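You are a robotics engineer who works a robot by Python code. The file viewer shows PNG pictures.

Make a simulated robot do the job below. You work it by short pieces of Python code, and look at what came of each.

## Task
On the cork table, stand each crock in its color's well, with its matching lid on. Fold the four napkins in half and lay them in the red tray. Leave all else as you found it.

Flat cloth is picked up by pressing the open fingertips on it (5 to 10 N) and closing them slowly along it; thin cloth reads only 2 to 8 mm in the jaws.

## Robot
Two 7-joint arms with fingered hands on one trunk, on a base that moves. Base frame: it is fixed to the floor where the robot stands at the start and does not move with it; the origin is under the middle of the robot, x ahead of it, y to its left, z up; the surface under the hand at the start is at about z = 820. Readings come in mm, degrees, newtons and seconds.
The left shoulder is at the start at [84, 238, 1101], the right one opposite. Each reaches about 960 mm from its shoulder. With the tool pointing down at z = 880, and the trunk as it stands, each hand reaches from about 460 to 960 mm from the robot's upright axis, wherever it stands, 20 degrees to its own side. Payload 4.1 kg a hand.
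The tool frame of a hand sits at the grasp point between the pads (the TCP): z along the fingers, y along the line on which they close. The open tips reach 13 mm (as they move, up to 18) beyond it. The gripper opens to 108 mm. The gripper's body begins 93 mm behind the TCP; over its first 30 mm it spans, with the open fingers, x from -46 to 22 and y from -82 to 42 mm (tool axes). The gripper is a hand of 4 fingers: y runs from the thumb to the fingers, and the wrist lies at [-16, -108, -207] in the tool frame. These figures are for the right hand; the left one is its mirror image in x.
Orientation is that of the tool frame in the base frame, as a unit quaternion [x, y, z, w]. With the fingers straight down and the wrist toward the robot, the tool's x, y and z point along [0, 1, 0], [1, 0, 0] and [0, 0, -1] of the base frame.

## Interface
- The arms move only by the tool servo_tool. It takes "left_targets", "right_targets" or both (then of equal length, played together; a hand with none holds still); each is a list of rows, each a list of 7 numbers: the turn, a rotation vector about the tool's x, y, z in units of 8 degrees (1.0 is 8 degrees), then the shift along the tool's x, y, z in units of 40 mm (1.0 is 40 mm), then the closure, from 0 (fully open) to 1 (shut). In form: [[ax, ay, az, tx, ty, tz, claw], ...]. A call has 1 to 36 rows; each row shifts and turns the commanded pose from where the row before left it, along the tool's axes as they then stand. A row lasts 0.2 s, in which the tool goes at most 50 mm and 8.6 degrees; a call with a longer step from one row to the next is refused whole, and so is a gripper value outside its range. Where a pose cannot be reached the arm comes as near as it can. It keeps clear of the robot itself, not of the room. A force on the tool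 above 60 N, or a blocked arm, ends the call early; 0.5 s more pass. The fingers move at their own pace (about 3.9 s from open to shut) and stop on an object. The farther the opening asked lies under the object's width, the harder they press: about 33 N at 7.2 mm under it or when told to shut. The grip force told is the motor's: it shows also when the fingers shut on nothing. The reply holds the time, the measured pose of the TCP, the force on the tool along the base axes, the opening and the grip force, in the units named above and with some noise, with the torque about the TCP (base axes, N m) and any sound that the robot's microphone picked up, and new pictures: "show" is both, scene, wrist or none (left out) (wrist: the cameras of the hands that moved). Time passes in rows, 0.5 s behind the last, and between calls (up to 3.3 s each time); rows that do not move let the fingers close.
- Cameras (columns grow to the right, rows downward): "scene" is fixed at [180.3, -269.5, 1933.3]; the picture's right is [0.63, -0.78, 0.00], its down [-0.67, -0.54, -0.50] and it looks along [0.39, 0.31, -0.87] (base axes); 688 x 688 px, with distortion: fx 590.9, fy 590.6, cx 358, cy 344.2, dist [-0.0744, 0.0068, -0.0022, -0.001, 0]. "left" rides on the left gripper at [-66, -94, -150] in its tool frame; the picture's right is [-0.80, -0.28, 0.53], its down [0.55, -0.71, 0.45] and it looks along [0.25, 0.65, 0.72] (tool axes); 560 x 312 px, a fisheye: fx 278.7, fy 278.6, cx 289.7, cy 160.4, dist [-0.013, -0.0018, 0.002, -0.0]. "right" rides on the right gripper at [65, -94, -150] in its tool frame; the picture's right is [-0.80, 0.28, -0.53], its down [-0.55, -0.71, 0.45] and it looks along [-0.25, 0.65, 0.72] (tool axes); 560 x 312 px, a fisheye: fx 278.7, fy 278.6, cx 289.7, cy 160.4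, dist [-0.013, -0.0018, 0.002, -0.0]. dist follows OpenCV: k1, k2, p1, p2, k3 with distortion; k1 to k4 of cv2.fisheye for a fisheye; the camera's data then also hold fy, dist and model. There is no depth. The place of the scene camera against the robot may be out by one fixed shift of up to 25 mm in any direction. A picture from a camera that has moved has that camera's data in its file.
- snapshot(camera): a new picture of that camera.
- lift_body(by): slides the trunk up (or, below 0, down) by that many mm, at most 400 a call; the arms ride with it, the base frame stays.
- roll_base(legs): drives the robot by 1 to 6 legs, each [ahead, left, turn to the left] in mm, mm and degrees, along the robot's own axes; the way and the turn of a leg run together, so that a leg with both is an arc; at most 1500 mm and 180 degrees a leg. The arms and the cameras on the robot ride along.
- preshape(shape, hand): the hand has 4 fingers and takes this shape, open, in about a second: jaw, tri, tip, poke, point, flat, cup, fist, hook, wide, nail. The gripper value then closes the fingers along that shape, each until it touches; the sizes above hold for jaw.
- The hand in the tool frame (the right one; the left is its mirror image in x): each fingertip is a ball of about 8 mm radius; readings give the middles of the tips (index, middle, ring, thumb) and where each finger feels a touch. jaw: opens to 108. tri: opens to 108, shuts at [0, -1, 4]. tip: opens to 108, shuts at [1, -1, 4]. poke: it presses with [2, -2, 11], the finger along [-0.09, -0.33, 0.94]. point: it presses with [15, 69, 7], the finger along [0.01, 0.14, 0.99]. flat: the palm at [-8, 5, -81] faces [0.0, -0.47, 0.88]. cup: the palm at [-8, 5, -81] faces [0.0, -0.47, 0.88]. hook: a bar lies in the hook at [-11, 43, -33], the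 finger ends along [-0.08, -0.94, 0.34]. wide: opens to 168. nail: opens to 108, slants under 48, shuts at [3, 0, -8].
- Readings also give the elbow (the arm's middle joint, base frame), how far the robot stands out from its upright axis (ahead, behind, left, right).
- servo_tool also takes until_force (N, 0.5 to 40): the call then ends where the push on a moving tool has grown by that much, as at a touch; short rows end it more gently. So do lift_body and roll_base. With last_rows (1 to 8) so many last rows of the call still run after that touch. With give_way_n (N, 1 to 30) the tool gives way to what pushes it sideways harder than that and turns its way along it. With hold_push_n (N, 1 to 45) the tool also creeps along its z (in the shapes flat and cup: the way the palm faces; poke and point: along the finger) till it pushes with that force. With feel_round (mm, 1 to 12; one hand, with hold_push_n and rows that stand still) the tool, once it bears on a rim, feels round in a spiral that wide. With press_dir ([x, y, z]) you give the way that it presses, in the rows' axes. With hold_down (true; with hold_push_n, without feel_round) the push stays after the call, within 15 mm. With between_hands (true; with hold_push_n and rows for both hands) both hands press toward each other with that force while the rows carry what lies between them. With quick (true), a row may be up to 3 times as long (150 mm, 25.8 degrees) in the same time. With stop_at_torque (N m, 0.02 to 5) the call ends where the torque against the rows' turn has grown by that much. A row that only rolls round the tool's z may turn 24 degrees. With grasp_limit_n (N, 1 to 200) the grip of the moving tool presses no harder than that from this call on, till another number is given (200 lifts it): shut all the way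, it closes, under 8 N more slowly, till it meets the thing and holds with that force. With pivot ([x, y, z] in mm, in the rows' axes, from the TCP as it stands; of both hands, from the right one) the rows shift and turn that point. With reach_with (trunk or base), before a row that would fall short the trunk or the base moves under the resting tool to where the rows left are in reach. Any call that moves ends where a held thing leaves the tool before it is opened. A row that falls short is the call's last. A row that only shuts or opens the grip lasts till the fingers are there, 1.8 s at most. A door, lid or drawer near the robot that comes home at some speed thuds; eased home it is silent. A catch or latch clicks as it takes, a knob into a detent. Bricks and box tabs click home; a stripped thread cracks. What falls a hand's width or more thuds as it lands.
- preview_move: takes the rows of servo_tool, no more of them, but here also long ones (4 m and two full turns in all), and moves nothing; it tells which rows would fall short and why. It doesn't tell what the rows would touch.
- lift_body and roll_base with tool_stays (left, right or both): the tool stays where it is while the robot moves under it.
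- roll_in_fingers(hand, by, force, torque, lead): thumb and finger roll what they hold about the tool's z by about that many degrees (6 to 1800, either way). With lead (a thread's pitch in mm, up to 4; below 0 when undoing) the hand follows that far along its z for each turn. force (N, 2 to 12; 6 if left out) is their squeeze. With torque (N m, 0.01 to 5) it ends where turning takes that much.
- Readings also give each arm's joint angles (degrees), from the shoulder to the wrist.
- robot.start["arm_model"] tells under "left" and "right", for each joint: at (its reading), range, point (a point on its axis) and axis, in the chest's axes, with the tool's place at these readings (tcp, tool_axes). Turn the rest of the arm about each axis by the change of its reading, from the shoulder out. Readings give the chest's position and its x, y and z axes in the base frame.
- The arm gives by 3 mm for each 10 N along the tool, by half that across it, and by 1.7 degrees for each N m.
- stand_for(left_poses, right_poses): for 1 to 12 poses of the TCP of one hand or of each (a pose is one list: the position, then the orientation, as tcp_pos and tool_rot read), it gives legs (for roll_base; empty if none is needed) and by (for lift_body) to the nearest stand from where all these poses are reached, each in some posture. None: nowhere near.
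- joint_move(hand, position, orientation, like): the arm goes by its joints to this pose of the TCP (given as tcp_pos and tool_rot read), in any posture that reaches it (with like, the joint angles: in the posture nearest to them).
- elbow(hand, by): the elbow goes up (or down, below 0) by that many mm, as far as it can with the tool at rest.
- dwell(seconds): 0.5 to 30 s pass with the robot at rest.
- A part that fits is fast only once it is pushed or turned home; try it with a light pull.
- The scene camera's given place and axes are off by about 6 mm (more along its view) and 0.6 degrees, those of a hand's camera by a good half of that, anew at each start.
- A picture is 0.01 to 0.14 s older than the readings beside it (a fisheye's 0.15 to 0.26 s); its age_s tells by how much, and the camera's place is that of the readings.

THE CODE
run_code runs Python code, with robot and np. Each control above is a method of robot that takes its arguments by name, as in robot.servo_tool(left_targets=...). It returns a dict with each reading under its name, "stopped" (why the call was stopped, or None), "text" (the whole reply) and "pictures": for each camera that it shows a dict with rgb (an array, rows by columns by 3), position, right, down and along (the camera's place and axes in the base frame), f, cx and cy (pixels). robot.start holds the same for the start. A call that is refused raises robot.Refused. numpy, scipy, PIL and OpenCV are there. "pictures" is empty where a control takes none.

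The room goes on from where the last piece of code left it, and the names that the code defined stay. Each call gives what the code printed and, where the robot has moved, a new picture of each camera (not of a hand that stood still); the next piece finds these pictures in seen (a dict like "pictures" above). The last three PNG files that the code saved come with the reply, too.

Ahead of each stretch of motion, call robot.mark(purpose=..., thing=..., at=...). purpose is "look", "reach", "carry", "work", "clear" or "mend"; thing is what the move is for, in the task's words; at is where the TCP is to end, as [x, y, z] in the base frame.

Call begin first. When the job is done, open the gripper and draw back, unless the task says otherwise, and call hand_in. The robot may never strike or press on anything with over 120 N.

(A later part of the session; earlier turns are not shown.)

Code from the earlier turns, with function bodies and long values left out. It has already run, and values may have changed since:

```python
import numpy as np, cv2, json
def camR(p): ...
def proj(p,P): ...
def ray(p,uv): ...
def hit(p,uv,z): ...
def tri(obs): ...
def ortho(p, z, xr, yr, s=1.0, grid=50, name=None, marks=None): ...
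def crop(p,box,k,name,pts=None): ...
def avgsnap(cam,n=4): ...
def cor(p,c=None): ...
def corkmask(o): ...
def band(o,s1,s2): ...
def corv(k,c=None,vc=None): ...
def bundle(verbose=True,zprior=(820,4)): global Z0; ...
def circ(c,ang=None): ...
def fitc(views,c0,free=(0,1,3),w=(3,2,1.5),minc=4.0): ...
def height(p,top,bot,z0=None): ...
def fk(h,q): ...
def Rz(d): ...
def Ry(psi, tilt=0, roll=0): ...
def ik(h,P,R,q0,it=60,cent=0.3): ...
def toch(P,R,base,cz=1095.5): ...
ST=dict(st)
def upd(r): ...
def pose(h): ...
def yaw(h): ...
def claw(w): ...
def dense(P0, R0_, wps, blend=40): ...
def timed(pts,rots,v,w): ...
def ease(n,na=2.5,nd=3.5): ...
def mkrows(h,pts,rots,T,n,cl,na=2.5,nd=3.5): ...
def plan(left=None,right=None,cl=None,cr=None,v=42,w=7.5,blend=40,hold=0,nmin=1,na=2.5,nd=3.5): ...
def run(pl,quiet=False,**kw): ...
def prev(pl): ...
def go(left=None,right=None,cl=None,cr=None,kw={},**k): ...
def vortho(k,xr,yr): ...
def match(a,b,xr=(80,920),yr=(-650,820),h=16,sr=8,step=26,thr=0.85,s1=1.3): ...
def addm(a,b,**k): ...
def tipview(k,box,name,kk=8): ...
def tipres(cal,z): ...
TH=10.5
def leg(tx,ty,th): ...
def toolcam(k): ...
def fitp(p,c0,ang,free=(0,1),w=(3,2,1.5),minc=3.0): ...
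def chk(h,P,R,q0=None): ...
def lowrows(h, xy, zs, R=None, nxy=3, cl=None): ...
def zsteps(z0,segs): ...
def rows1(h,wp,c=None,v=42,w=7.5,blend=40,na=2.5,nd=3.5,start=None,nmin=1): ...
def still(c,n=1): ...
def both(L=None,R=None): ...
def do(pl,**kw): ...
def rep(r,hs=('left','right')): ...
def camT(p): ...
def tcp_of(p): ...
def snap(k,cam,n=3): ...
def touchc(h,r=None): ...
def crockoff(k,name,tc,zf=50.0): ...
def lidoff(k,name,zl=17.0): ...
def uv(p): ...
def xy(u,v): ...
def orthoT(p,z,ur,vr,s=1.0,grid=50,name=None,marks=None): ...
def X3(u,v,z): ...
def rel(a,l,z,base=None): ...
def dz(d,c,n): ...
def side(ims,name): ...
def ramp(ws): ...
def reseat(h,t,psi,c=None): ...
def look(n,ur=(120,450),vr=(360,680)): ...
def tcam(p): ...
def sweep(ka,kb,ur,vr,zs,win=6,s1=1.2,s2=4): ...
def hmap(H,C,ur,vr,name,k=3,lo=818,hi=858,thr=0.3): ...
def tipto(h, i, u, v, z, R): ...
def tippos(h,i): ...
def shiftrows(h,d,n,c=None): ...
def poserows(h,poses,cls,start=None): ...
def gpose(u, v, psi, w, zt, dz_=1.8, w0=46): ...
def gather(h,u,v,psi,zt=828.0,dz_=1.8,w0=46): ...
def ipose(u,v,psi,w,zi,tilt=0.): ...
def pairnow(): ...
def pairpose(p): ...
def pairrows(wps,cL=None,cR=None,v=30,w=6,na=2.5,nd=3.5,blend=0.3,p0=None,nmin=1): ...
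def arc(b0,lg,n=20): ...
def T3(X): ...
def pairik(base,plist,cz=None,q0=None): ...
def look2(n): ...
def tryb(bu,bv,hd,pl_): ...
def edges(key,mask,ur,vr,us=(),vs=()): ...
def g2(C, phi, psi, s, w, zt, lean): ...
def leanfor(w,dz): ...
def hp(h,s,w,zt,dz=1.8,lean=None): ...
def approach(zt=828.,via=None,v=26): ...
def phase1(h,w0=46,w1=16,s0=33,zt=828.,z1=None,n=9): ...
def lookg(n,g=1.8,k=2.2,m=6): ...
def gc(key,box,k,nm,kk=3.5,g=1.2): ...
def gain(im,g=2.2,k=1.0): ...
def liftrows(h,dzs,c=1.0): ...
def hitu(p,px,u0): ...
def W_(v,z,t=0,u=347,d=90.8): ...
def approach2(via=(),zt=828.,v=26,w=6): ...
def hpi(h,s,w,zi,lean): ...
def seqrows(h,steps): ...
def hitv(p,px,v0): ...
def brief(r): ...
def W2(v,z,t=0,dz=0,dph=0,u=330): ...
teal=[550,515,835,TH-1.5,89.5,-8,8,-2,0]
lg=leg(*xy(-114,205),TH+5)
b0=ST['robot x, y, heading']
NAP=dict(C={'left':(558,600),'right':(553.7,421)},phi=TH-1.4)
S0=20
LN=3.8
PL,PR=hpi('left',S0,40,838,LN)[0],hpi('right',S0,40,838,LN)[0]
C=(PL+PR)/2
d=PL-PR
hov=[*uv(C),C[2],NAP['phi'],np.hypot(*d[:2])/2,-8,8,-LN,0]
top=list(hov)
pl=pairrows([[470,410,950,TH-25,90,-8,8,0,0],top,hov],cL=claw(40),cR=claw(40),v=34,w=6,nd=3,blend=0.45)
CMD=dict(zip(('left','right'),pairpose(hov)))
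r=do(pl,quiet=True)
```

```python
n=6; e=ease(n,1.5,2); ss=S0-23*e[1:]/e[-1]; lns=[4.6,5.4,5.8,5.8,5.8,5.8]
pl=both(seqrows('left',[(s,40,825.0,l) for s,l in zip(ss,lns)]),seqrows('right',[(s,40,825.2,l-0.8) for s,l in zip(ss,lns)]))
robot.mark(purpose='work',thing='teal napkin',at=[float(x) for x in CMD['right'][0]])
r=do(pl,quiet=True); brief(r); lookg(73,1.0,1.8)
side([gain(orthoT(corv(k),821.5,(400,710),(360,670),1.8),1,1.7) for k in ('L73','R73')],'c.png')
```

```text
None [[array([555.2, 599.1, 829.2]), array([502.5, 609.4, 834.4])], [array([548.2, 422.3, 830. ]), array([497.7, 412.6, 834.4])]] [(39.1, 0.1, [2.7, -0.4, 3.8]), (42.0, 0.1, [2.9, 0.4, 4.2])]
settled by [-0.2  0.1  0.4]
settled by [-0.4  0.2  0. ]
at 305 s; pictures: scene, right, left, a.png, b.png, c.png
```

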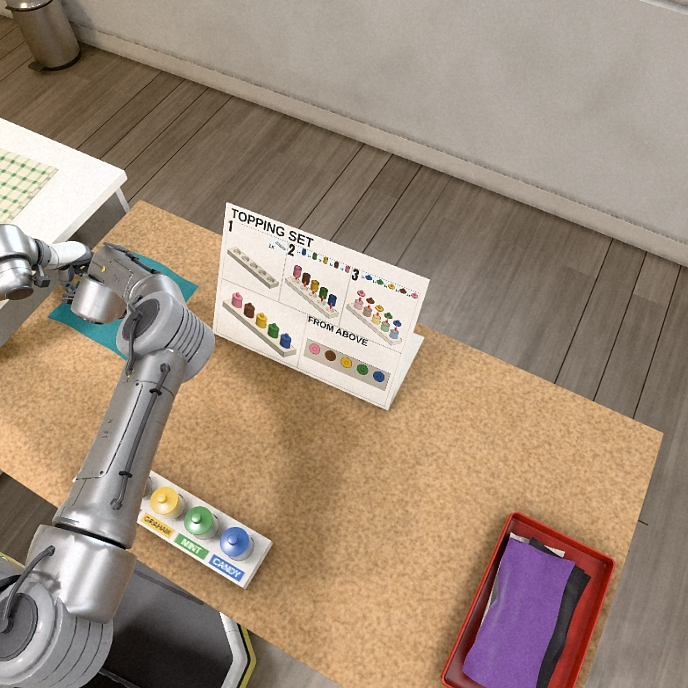

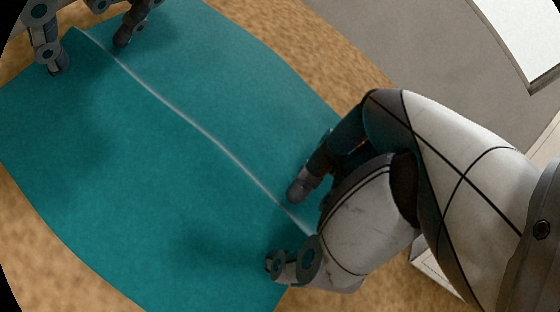

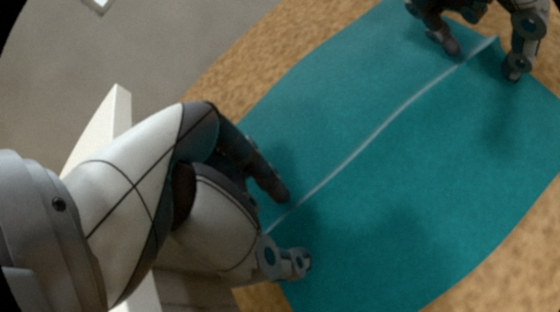

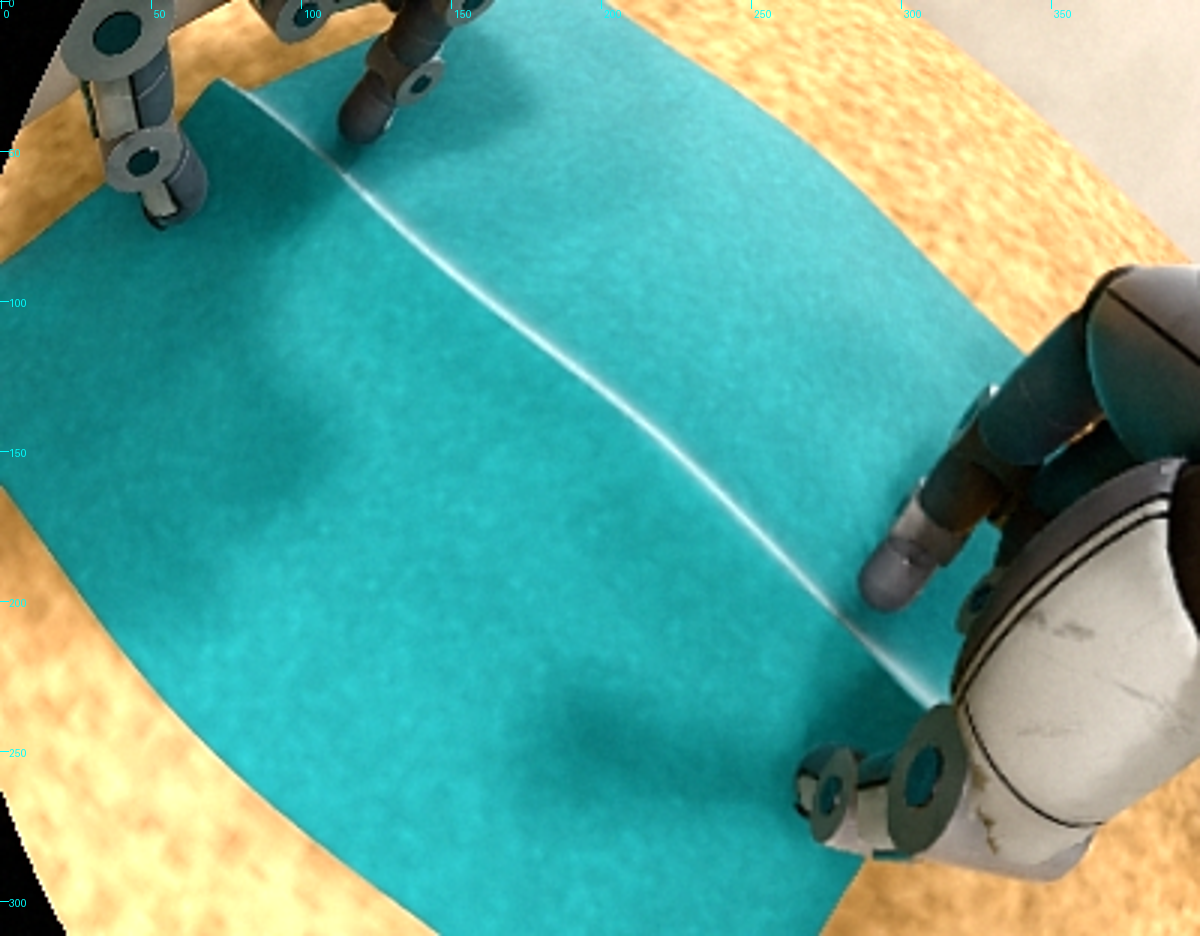

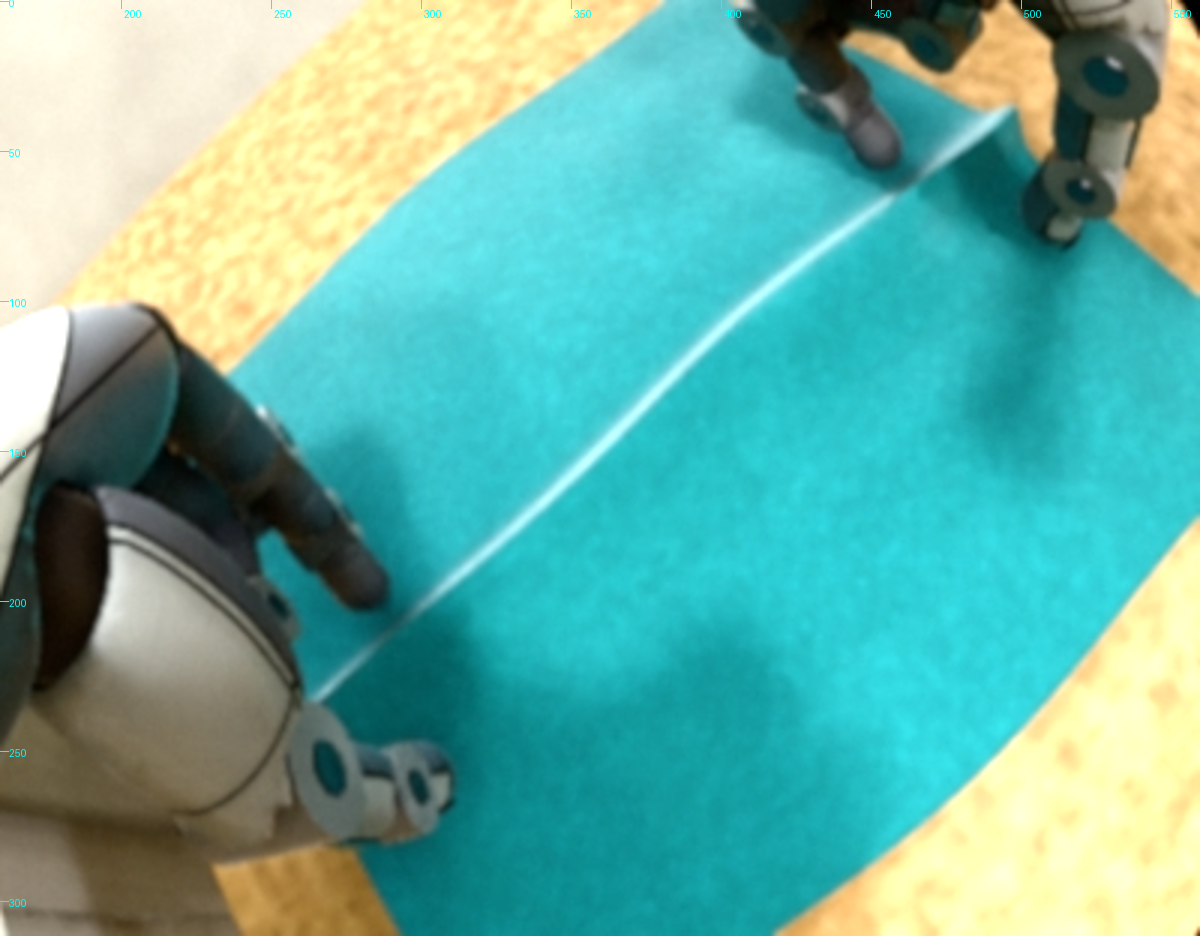

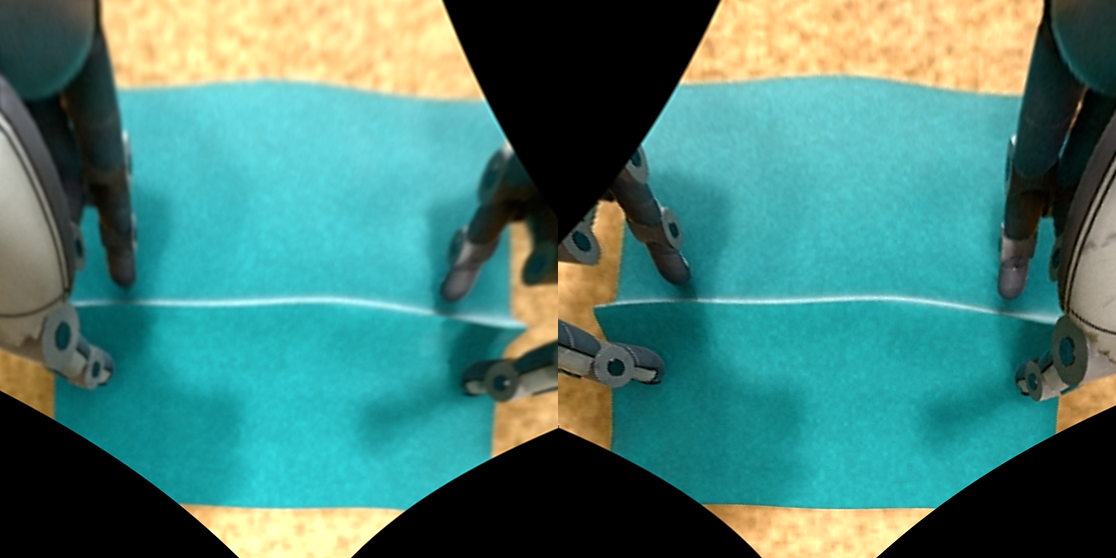

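```python
snap('R74','right',8); snap('L74','left',8); A,B=corv('R74'),corv('L74')
gc('R74',(30,0,150,80),9,'a.png',2.0,1.0); gc('L74',(420,0,540,90),9,'b.png',2.0,1.0)
print(T3(hit(A,(15,78),821.5)),T3(hit(A,(105,21),821.5)),T3(hit(B,(545,87),821.5)),T3(hit(B,(455,23),821.5)))
print([hitv(A,p_,639) for p_ in [(35,61),(60,41),(73,26.5),(83,31),(105,21)]])
print([hitv(B,p_,388) for p_ in [(545,87),(505,54),(497,35.5),(485,38),(455,23)]])
```

```text
[473.7 638.1 821.5] [564.3 634.2 821.5] [469.8 396.9 821.5] [567.1 389.1 821.5]
[array([494.2, 639. , 821.8]), array([519.8, 639. , 824.4]), array([533.4, 639. , 830.9]), array([543.5, 639. , 819.6]), array([568. , 639. , 816.5])]
[array([471.7, 388. , 811.1]), array([514. , 388. , 816.7]), array([523. , 388. , 831.8]), array([535.1, 388. , 821.3]), array([568. , 388. , 820.2])]
at 305 s; pictures: a.png, b.png
```

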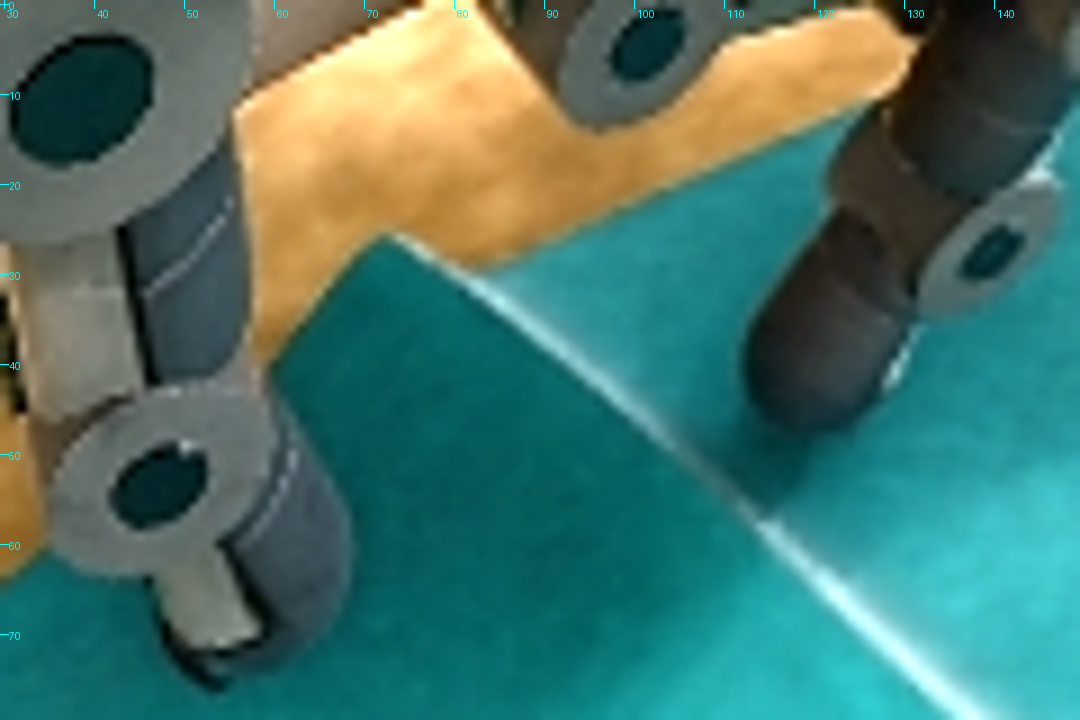

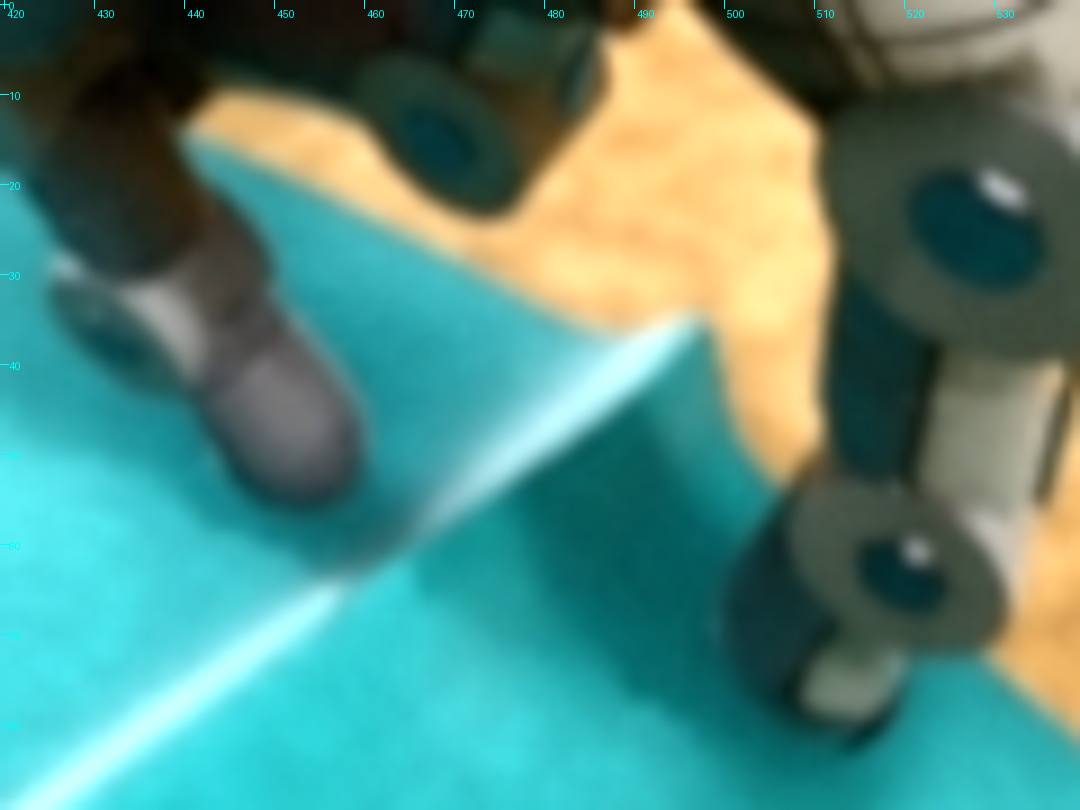

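```python
def close3(zi0):
    ws=[36,32,28,24,20,16,12,8,4,0,0]; ss=[-3,-3.3,-3.8,-4.5,-5.3,-6,-6.6,-7,-7.3,-7.3,-7.3]
    zs=np.array([0,0,0,0.2,0.5,1,1.8,2.6,3.3,3.8,4])+zi0; ls=[4.6,3.6,3,2.8,2.5,2.2,1.8,1.4,1,0.8,0.8]
    return list(zip(ss,ws,zs,ls))
pl=both(seqrows('left',close3(825.0)),seqrows('right',close3(825.2)))
robot.mark(purpose='work',thing='teal napkin',at=[float(x) for x in CMD['right'][0]])
r=do(pl,grasp_limit_n=8,quiet=True); brief(r); lookg(75,1.0,1.8)
```

```text
None [[array([548.8, 597.9, 830.5]), array([533.1, 601.6, 831.9])], [array([545.9, 422.1, 832. ]), array([529.9, 419.7, 833.5])]] [(10.8, 8.2, [-2.0, -0.7, -1.0]), (12.2, 8.0, [-0.7, -0.8, -1.1])]
at 308 s; pictures: scene, right, left, a.png, b.png
```

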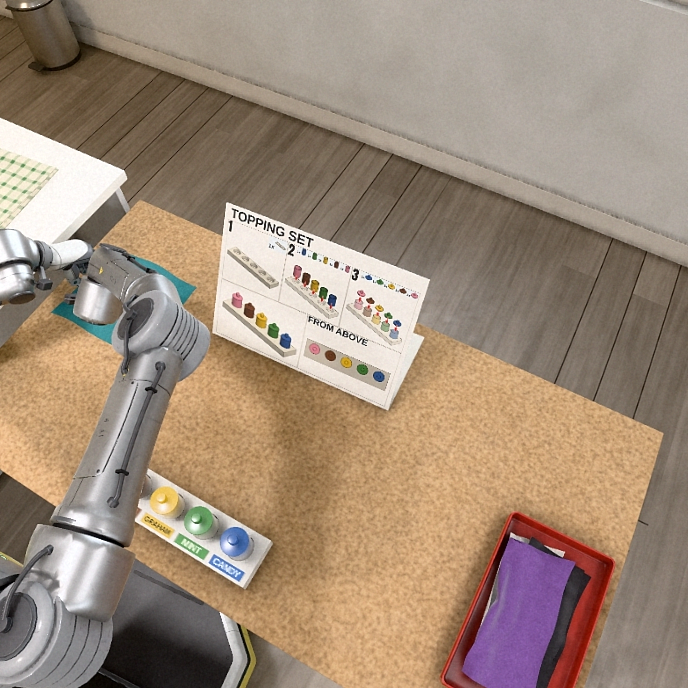

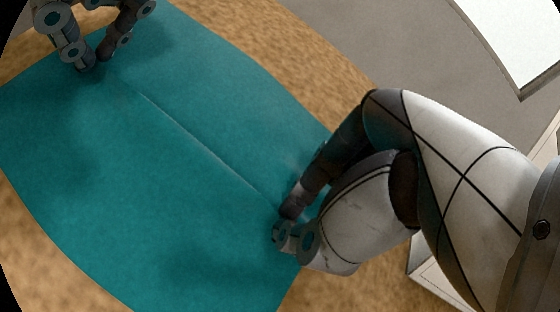

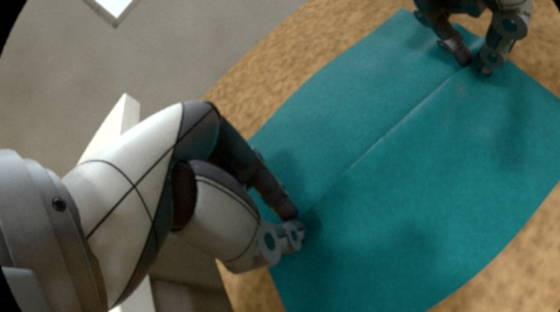

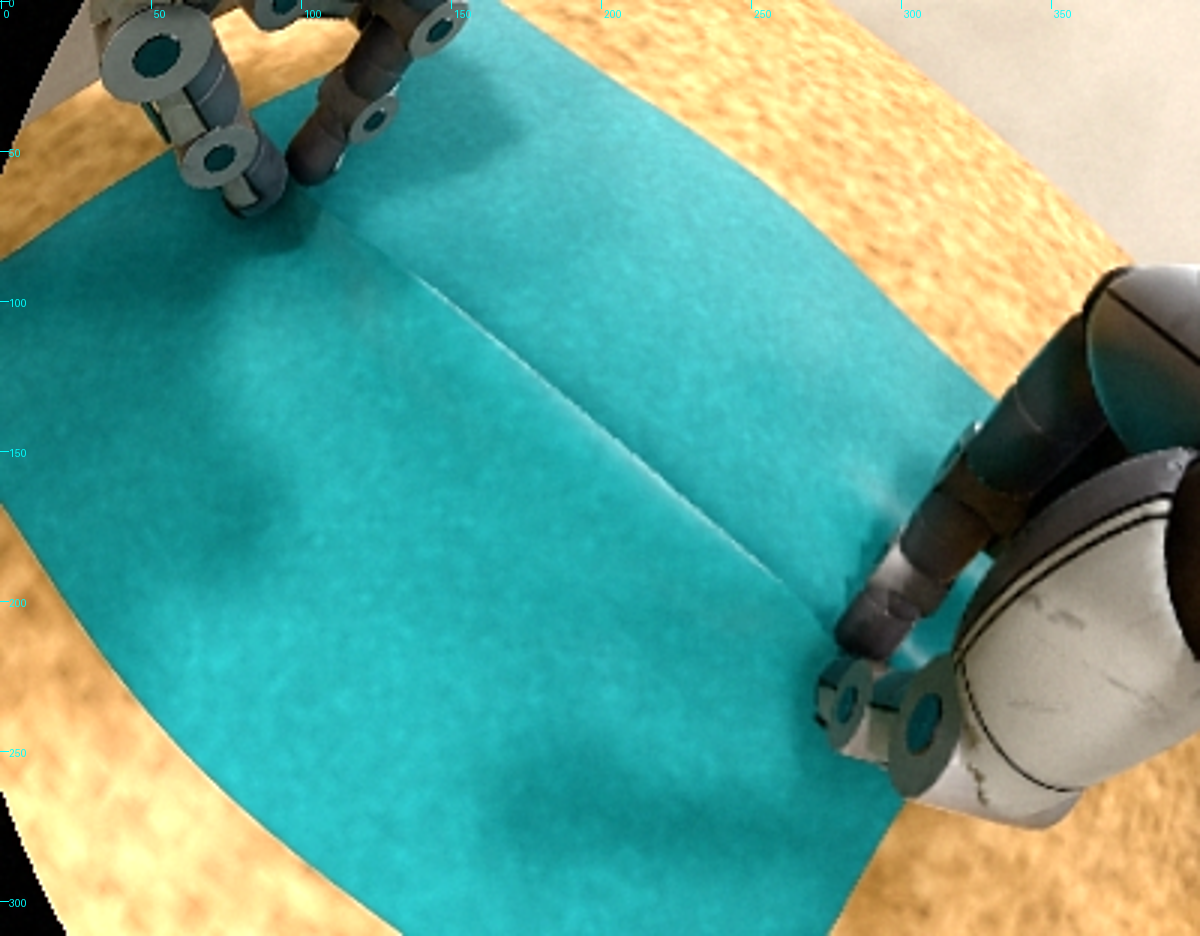

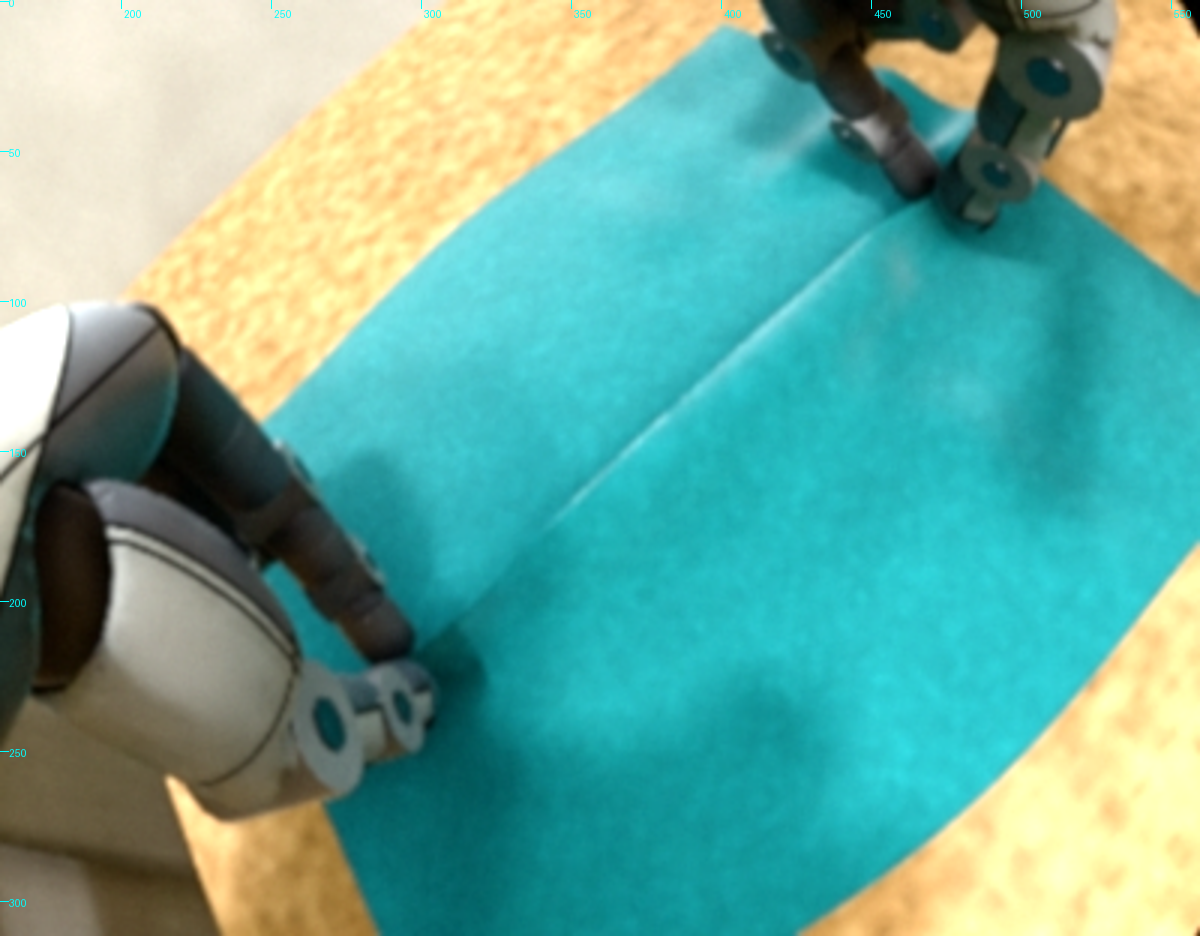

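```python
dzs=[1.5,2.5,4,6,7,6,3]
robot.mark(purpose='work',thing='teal napkin',at=[float(x) for x in pose('right')[0]+[0,0,30]])
r=run(both(liftrows('left',dzs),liftrows('right',dzs)),quiet=True)
brief(r); lookg(76,1.0,1.8); snap('S76','scene',4)
side([gain(orthoT(corv(k),821.5,(400,710),(360,670),1.8),1,1.7) for k in ('L76','R76','S76')],'c.png')
```

```text
None [[array([548.4, 597.7, 860.4]), array([533.3, 602.4, 862.2])], [array([544.9, 422.6, 860.7]), array([529.9, 419.5, 861.8])]] [(7.8, 8.2, [-0.3, 0.9, -0.5]), (5.3, 8.0, [-0.1, 0.2, -2.3])]
at 310 s; pictures: scene, right, left, a.png, b.png, c.png
```

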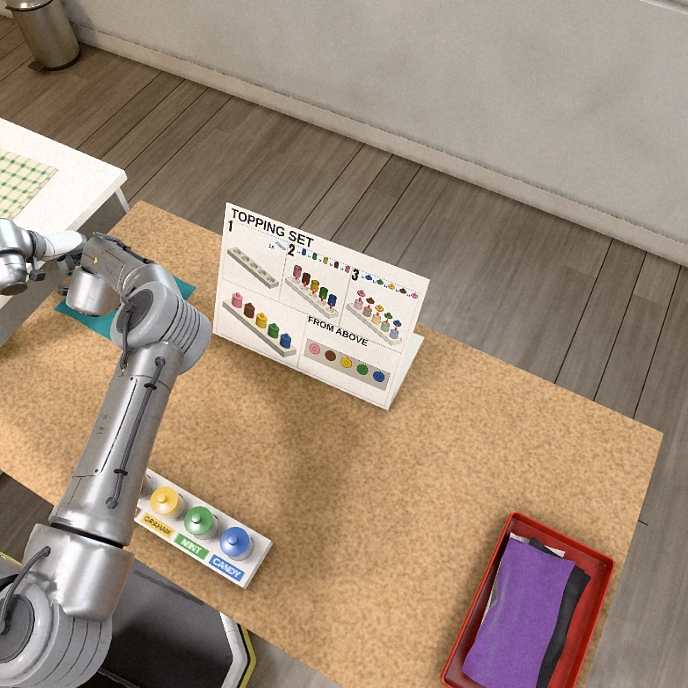

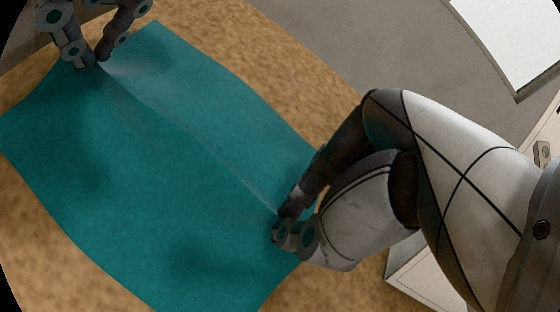

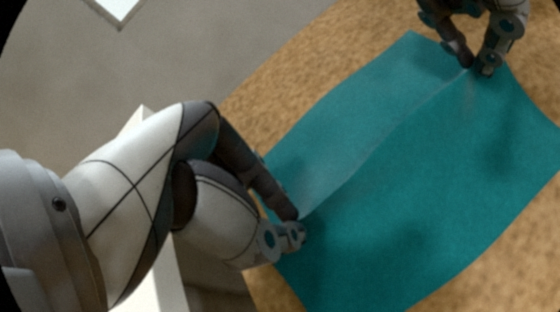

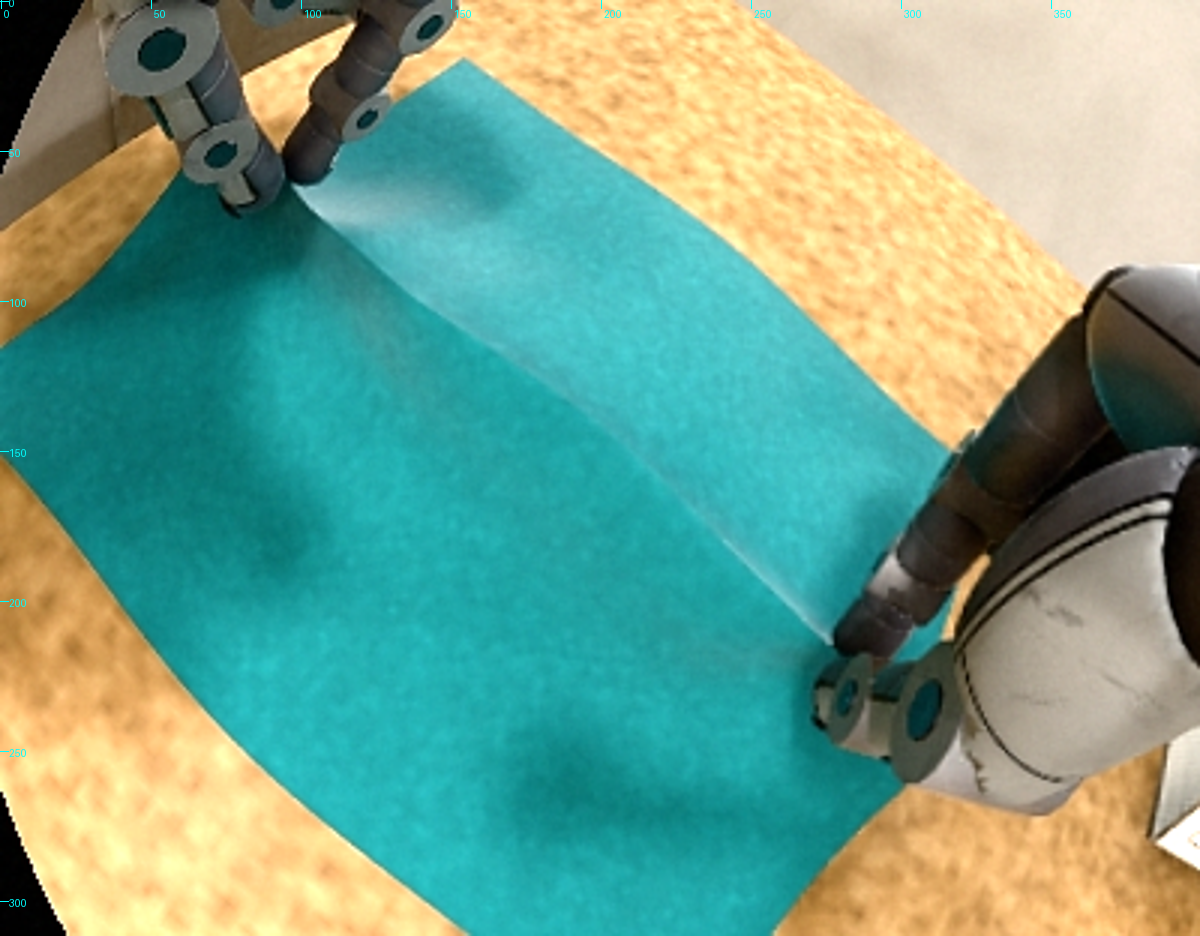

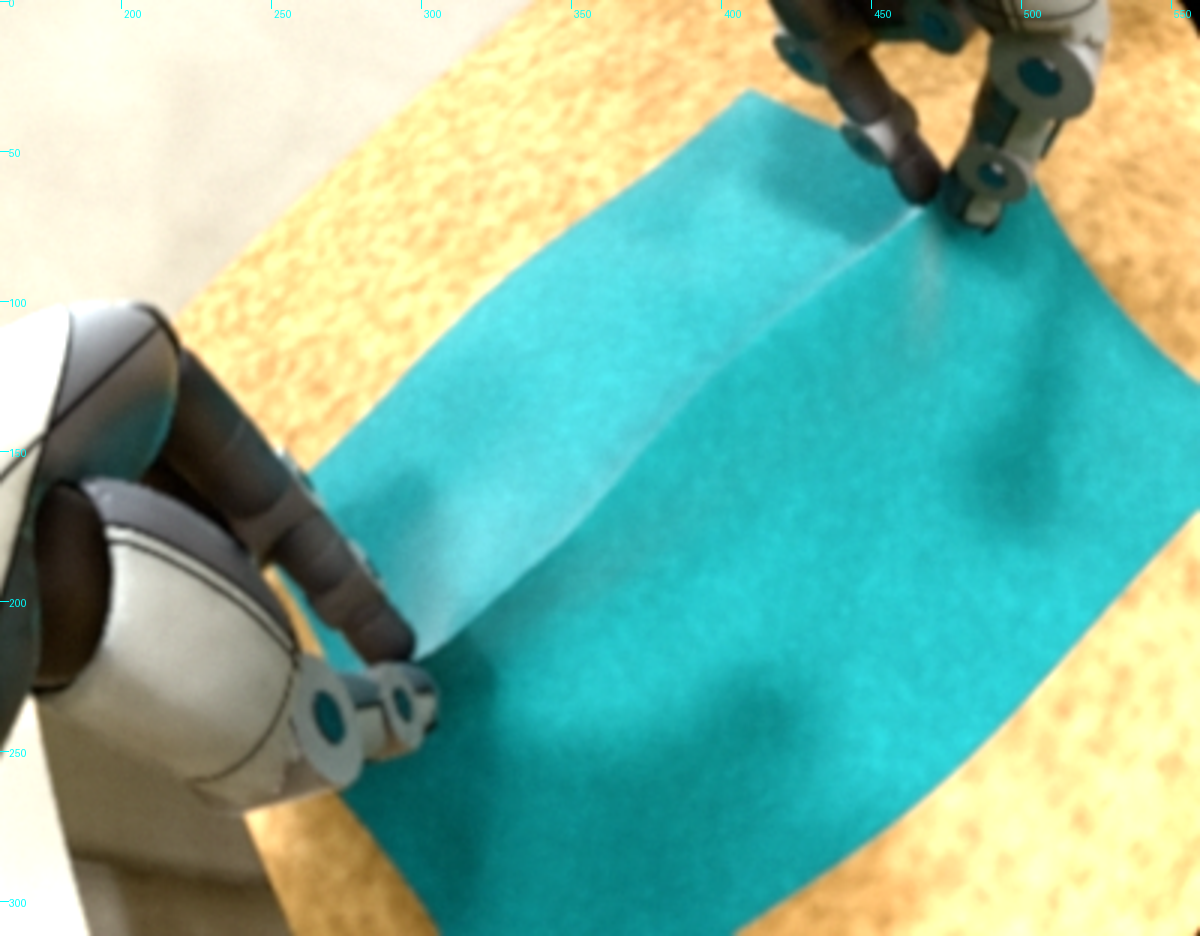

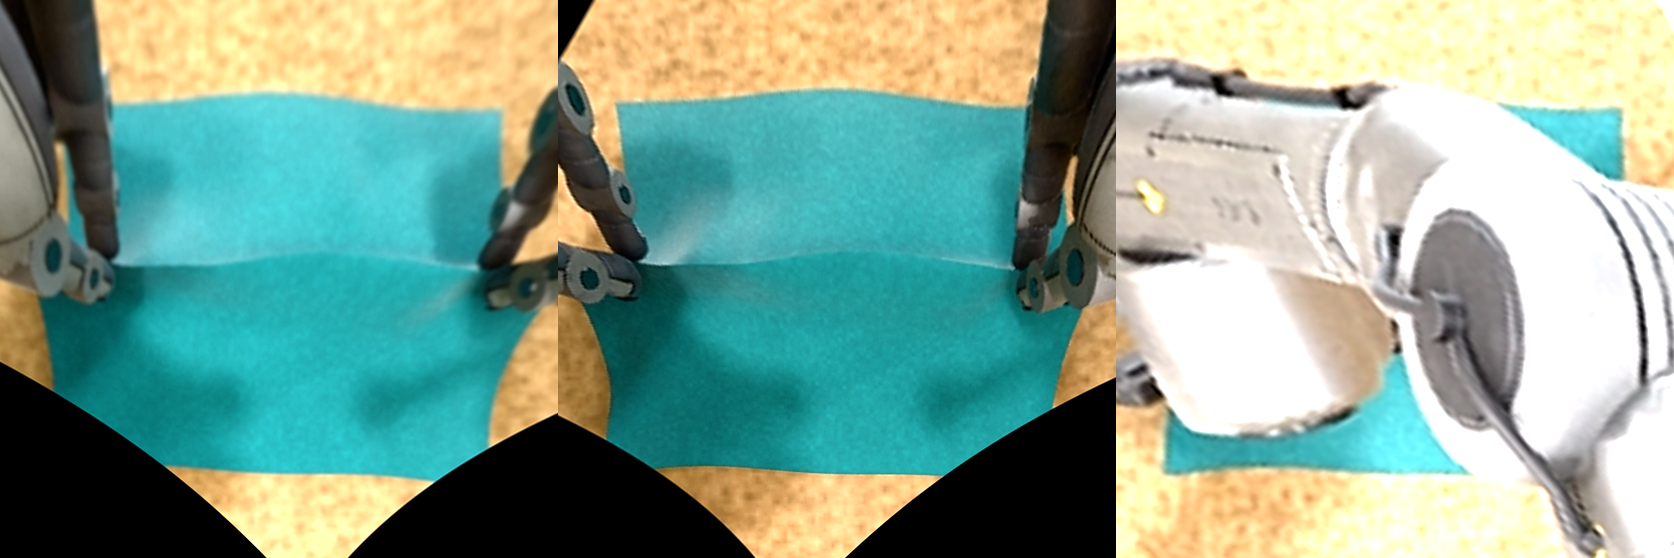

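```python
p=pairnow(); p[7]=-0.8; print(p.round(1)); d0=p[4]
up=[455,440,1022,TH-6,d0,-8,8,0,0]
lay=[[345,-470,1030,TH-90,d0,-8,8,0,0],[345,-480,975,TH-90,d0,-8,8,0,0],[345,-540,910,TH-90,d0,-8,8,-8,0],[345,-588,858,TH-90,d0,-8,8,-14,0],[345,-600,930,TH-90,d0,-8,8,-4,0]]
b0=ST['robot x, y, heading']; q1=pairik(b0,[[535,508,950,p[3],d0,p[5],p[6],0,0],up])
for bb in [(-125,-180,-25),(-135,-170,-38),(-140,-130,-45)]:
    lg=leg(*xy(bb[0],bb[1]),TH+bb[2]); print(bb,np.round(lg))
    (PL,_),(PR,_)=pairpose(up); e=(PL-PR)/np.linalg.norm(PL-PR)*38
    for b in arc(b0,lg,5):
        f=lambda P: uv(np.r_[np.array(b[:2])+Rz(b[2]-b0[2])[:2,:2]@(np.array(P)[:2]-np.array(b0[:2])),0]).round()
        print('   ',uv(np.r_[b[:2],0]).round(),round(b[2]-TH),f(PL+e),f(PR-e))
    pairik([*xy(bb[0],bb[1]),TH+bb[2]],lay,q0=q1)
```

```text
[541.2 510.8 863.8   9.2  90.8  -8.2   7.8  -0.8   0.2]
 l [ 44  60 -45 105  53 -62  35] e0 m39 elb [ 123  776 1121] r [ 100   15  -99   68 -110   60  -95] e0 m38 elb [ 363   96 1300]
 l [ 50  69 -48 125  56 -68  47] e0 m19 elb [ 110  798 1177] r [ 109   27  -98   96 -109   70  -78] e0 m45 elb [ 354   37 1384]
(-125, -180, -25) [  56. -397.  -32.]
    [-117.  216.] 6 [468. 568.] [442. 312.]
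    [-101.  137.] 0 [519. 423.] [465. 171.]
    [-94.  58.] -6 [554. 273.] [472.  29.]
    [-95. -23.] -12 [572. 121.] [ 464. -113.]
    [-106. -102.] -19 [574. -33.] [ 440. -253.]
    [-125. -180.] -25 [ 558. -186.] [ 401. -390.]
 l [ 72  39 -60 103  81 -62   3] e0 m41 elb [ 431  -26 1188] r [ 117   37 -109  116  -90   86  -27] e0 m28 elb [ 136 -612 1440]
 l [ 69  37 -64 100  77 -58   2] e0 m44 elb [ 426  -34 1160] r [ 110   35 -111  116  -96   85  -24] e0 m28 elb [ 156 -620 1395]
 l [ 73  23 -70  81  78 -60  -3] e0 m46 elb [ 403 -127 1147] r [  94   47 -106  114 -109   82  -33] e0 m30 elb [ 105 -712 1317]
 l [ 76   8 -72  57  82 -61 -12] e0 m31 elb [ 356 -215 1139] r [  82   55 -100  109 -115   76  -44] e0 m35 elb [  51 -759 1260]
 l [ 76  16 -68  71  80 -57  -7] e0 m39 elb [ 385 -176 1157] r [  95   54 -106  114 -111   84  -40] e0 m30 elb [  69 -737 1329]
(-135, -170, -38) [  90. -386.  -44.]
    [-117.  216.] 6 [468. 568.] [442. 312.]
    [-96. 140.] -2 [537. 397.] [470. 148.]
    [-88.  61.] -11 [577. 217.] [473. -19.]
    [-91. -18.] -20 [590.  33.] [ 451. -184.]
    [-107.  -96.] -29 [ 574. -150.] [ 403. -343.]
    [-135. -170.] -38 [ 529. -329.] [ 330. -493.]
 l [ 64  56 -56 112  80 -61   8] e0 m32 elb [ 457  -24 1191] r [ 119   25 -106  104  -90   83  -38] e0 m32 elb [  77 -586 1436]
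 l [ 61  53 -59 110  75 -57   7] e0 m34 elb [ 453  -32 1164] r [ 113   22 -108  103  -96   82  -35] e0 m33 elb [  94 -597 1392]
 l [ 66  40 -66  93  75 -59   4] e0 m51 elb [ 439 -122 1145] r [  98   32 -104  101 -106   79  -43] e0 m36 elb [  52 -680 1316]
 l [ 69  27 -70  74  77 -61  -2] e0 m50 elb [ 406 -201 1130] r [  87   38 -100   96 -111   73  -53] e0 m42 elb [  10 -723 1257]
 l [ 69  34 -65  84  75 -57   2] e0 m57 elb [ 426 -168 1149] r [  98   38 -104  100 -109   80  -49] e0 m35 elb [  24 -702 1328]
(-140, -130, -45) [  95. -346.  -52.]
    [-117.  216.] 6 [468. 568.] [442. 312.]
    [-96. 147.] -4 [543. 389.] [470. 142.]
    [-88.  76.] -14 [584. 200.] [468. -31.]
    [-93.   5.] -24 [590.   6.] [ 435. -200.]
    [-110.  -65.] -35 [ 562. -185.] [ 373. -360.]
    [-140. -130.] -45 [ 500. -369.] [ 283. -507.]
 l [ 62  61 -54 112  79 -60  10] e0 m32 elb [ 467  -23 1194] r [ 118   22 -105   98  -93   82  -47] e0 m33 elb [  33 -562 1424]
 l [ 59  58 -57 109  74 -56   9] e0 m35 elb [ 463  -31 1167] r [ 112   20 -106   97  -99   81  -44] e0 m34 elb [  47 -573 1381]
 l [ 64  44 -65  92  74 -59   6] e0 m52 elb [ 445 -122 1146] r [  98   28 -103   92 -107   76  -54] e0 m39 elb [   6 -643 1307]
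 l [ 67  32 -68  72  77 -61  -2] e0 m54 elb [ 409 -200 1131] r [  88   32  -99   85 -109   71  -65] e0 m44 elb [ -28 -675 1249]
 l [ 67  38 -64  83  75 -57   3] e0 m58 elb [ 431 -168 1151] r [  98   32 -103   91 -109   77  -59] e0 m38 elb [ -16 -660 1317]
at 310 s; pictures: none, as the robot has not moved
```

```python
up=[412,392,1030,TH-6,d0,-8,8,0,0]
pl=pairrows([[536,508,958,p[3],d0,p[5],p[6],0,0],[500,470,1022,TH-3,d0,-8,8,0,0],up],v=19,w=4,na=3,nd=4,blend=0.45); print(len(pl['left_targets']))
robot.mark(purpose='work',thing='teal napkin',at=[float(x) for x in pairpose(up)[1][0]])
r=do(pl,quiet=True); brief(r); print(ST['left_joint angles'],ST['right_joint angles'],T3(np.array(ST['left_elbow']))); lookg(77,1.0,1.5)
b0=ST['robot x, y, heading']; lg=leg(*xy(-135,-170),TH-38); PL,PR=pose('left')[0],pose('right')[0]; e=(PL-PR)/np.linalg.norm(PL-PR)*38
for b in arc(b0,lg,5):
    f=lambda P: uv(np.r_[np.array(b[:2])+Rz(b[2]-b0[2])[:2,:2]@(np.array(P)[:2]-np.array(b0[:2])),0]).round()
    print('   ',uv(np.r_[b[:2],0]).round(),round(b[2]-TH),f(PL+e),f(PR-e),f(ST['left_elbow']))
```

```text
19
None [[array([ 426.8,  477.6, 1026.2]), array([ 412.1,  483.6, 1027.8])], [array([ 408.4,  303.2, 1026.8]), array([ 393.3,  301.3, 1027.6])]] [(7.8, 7.6, [1.1, 1.4, 0.4]), (5.3, 7.9, [0.6, -0.2, -1.7])]
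[44.2, 62.0, -39.6, 136.5, 51.8, -82.5, 53.6] [114.6, 33.2, -100.9, 111.2, -109.2, 70.3, -68.0] [ 125.   784.3 1130. ]
    [-117.  216.] 6 [426. 520.] [398. 263.] [125. 784.]
    [-96. 140.] -2 [487. 356.] [420. 106.] [231. 664.]
    [-88.  61.] -11 [522. 184.] [417. -52.] [316. 528.]
    [-91. -18.] -20 [530.   9.] [ 390. -208.] [380. 381.]
    [-107.  -96.] -29 [ 511. -165.] [ 339. -358.] [420. 225.]
    [-135. -170.] -38 [ 465. -334.] [ 266. -498.] [436.  66.]
at 314 s; pictures: scene, right, left, a.png, b.png
```

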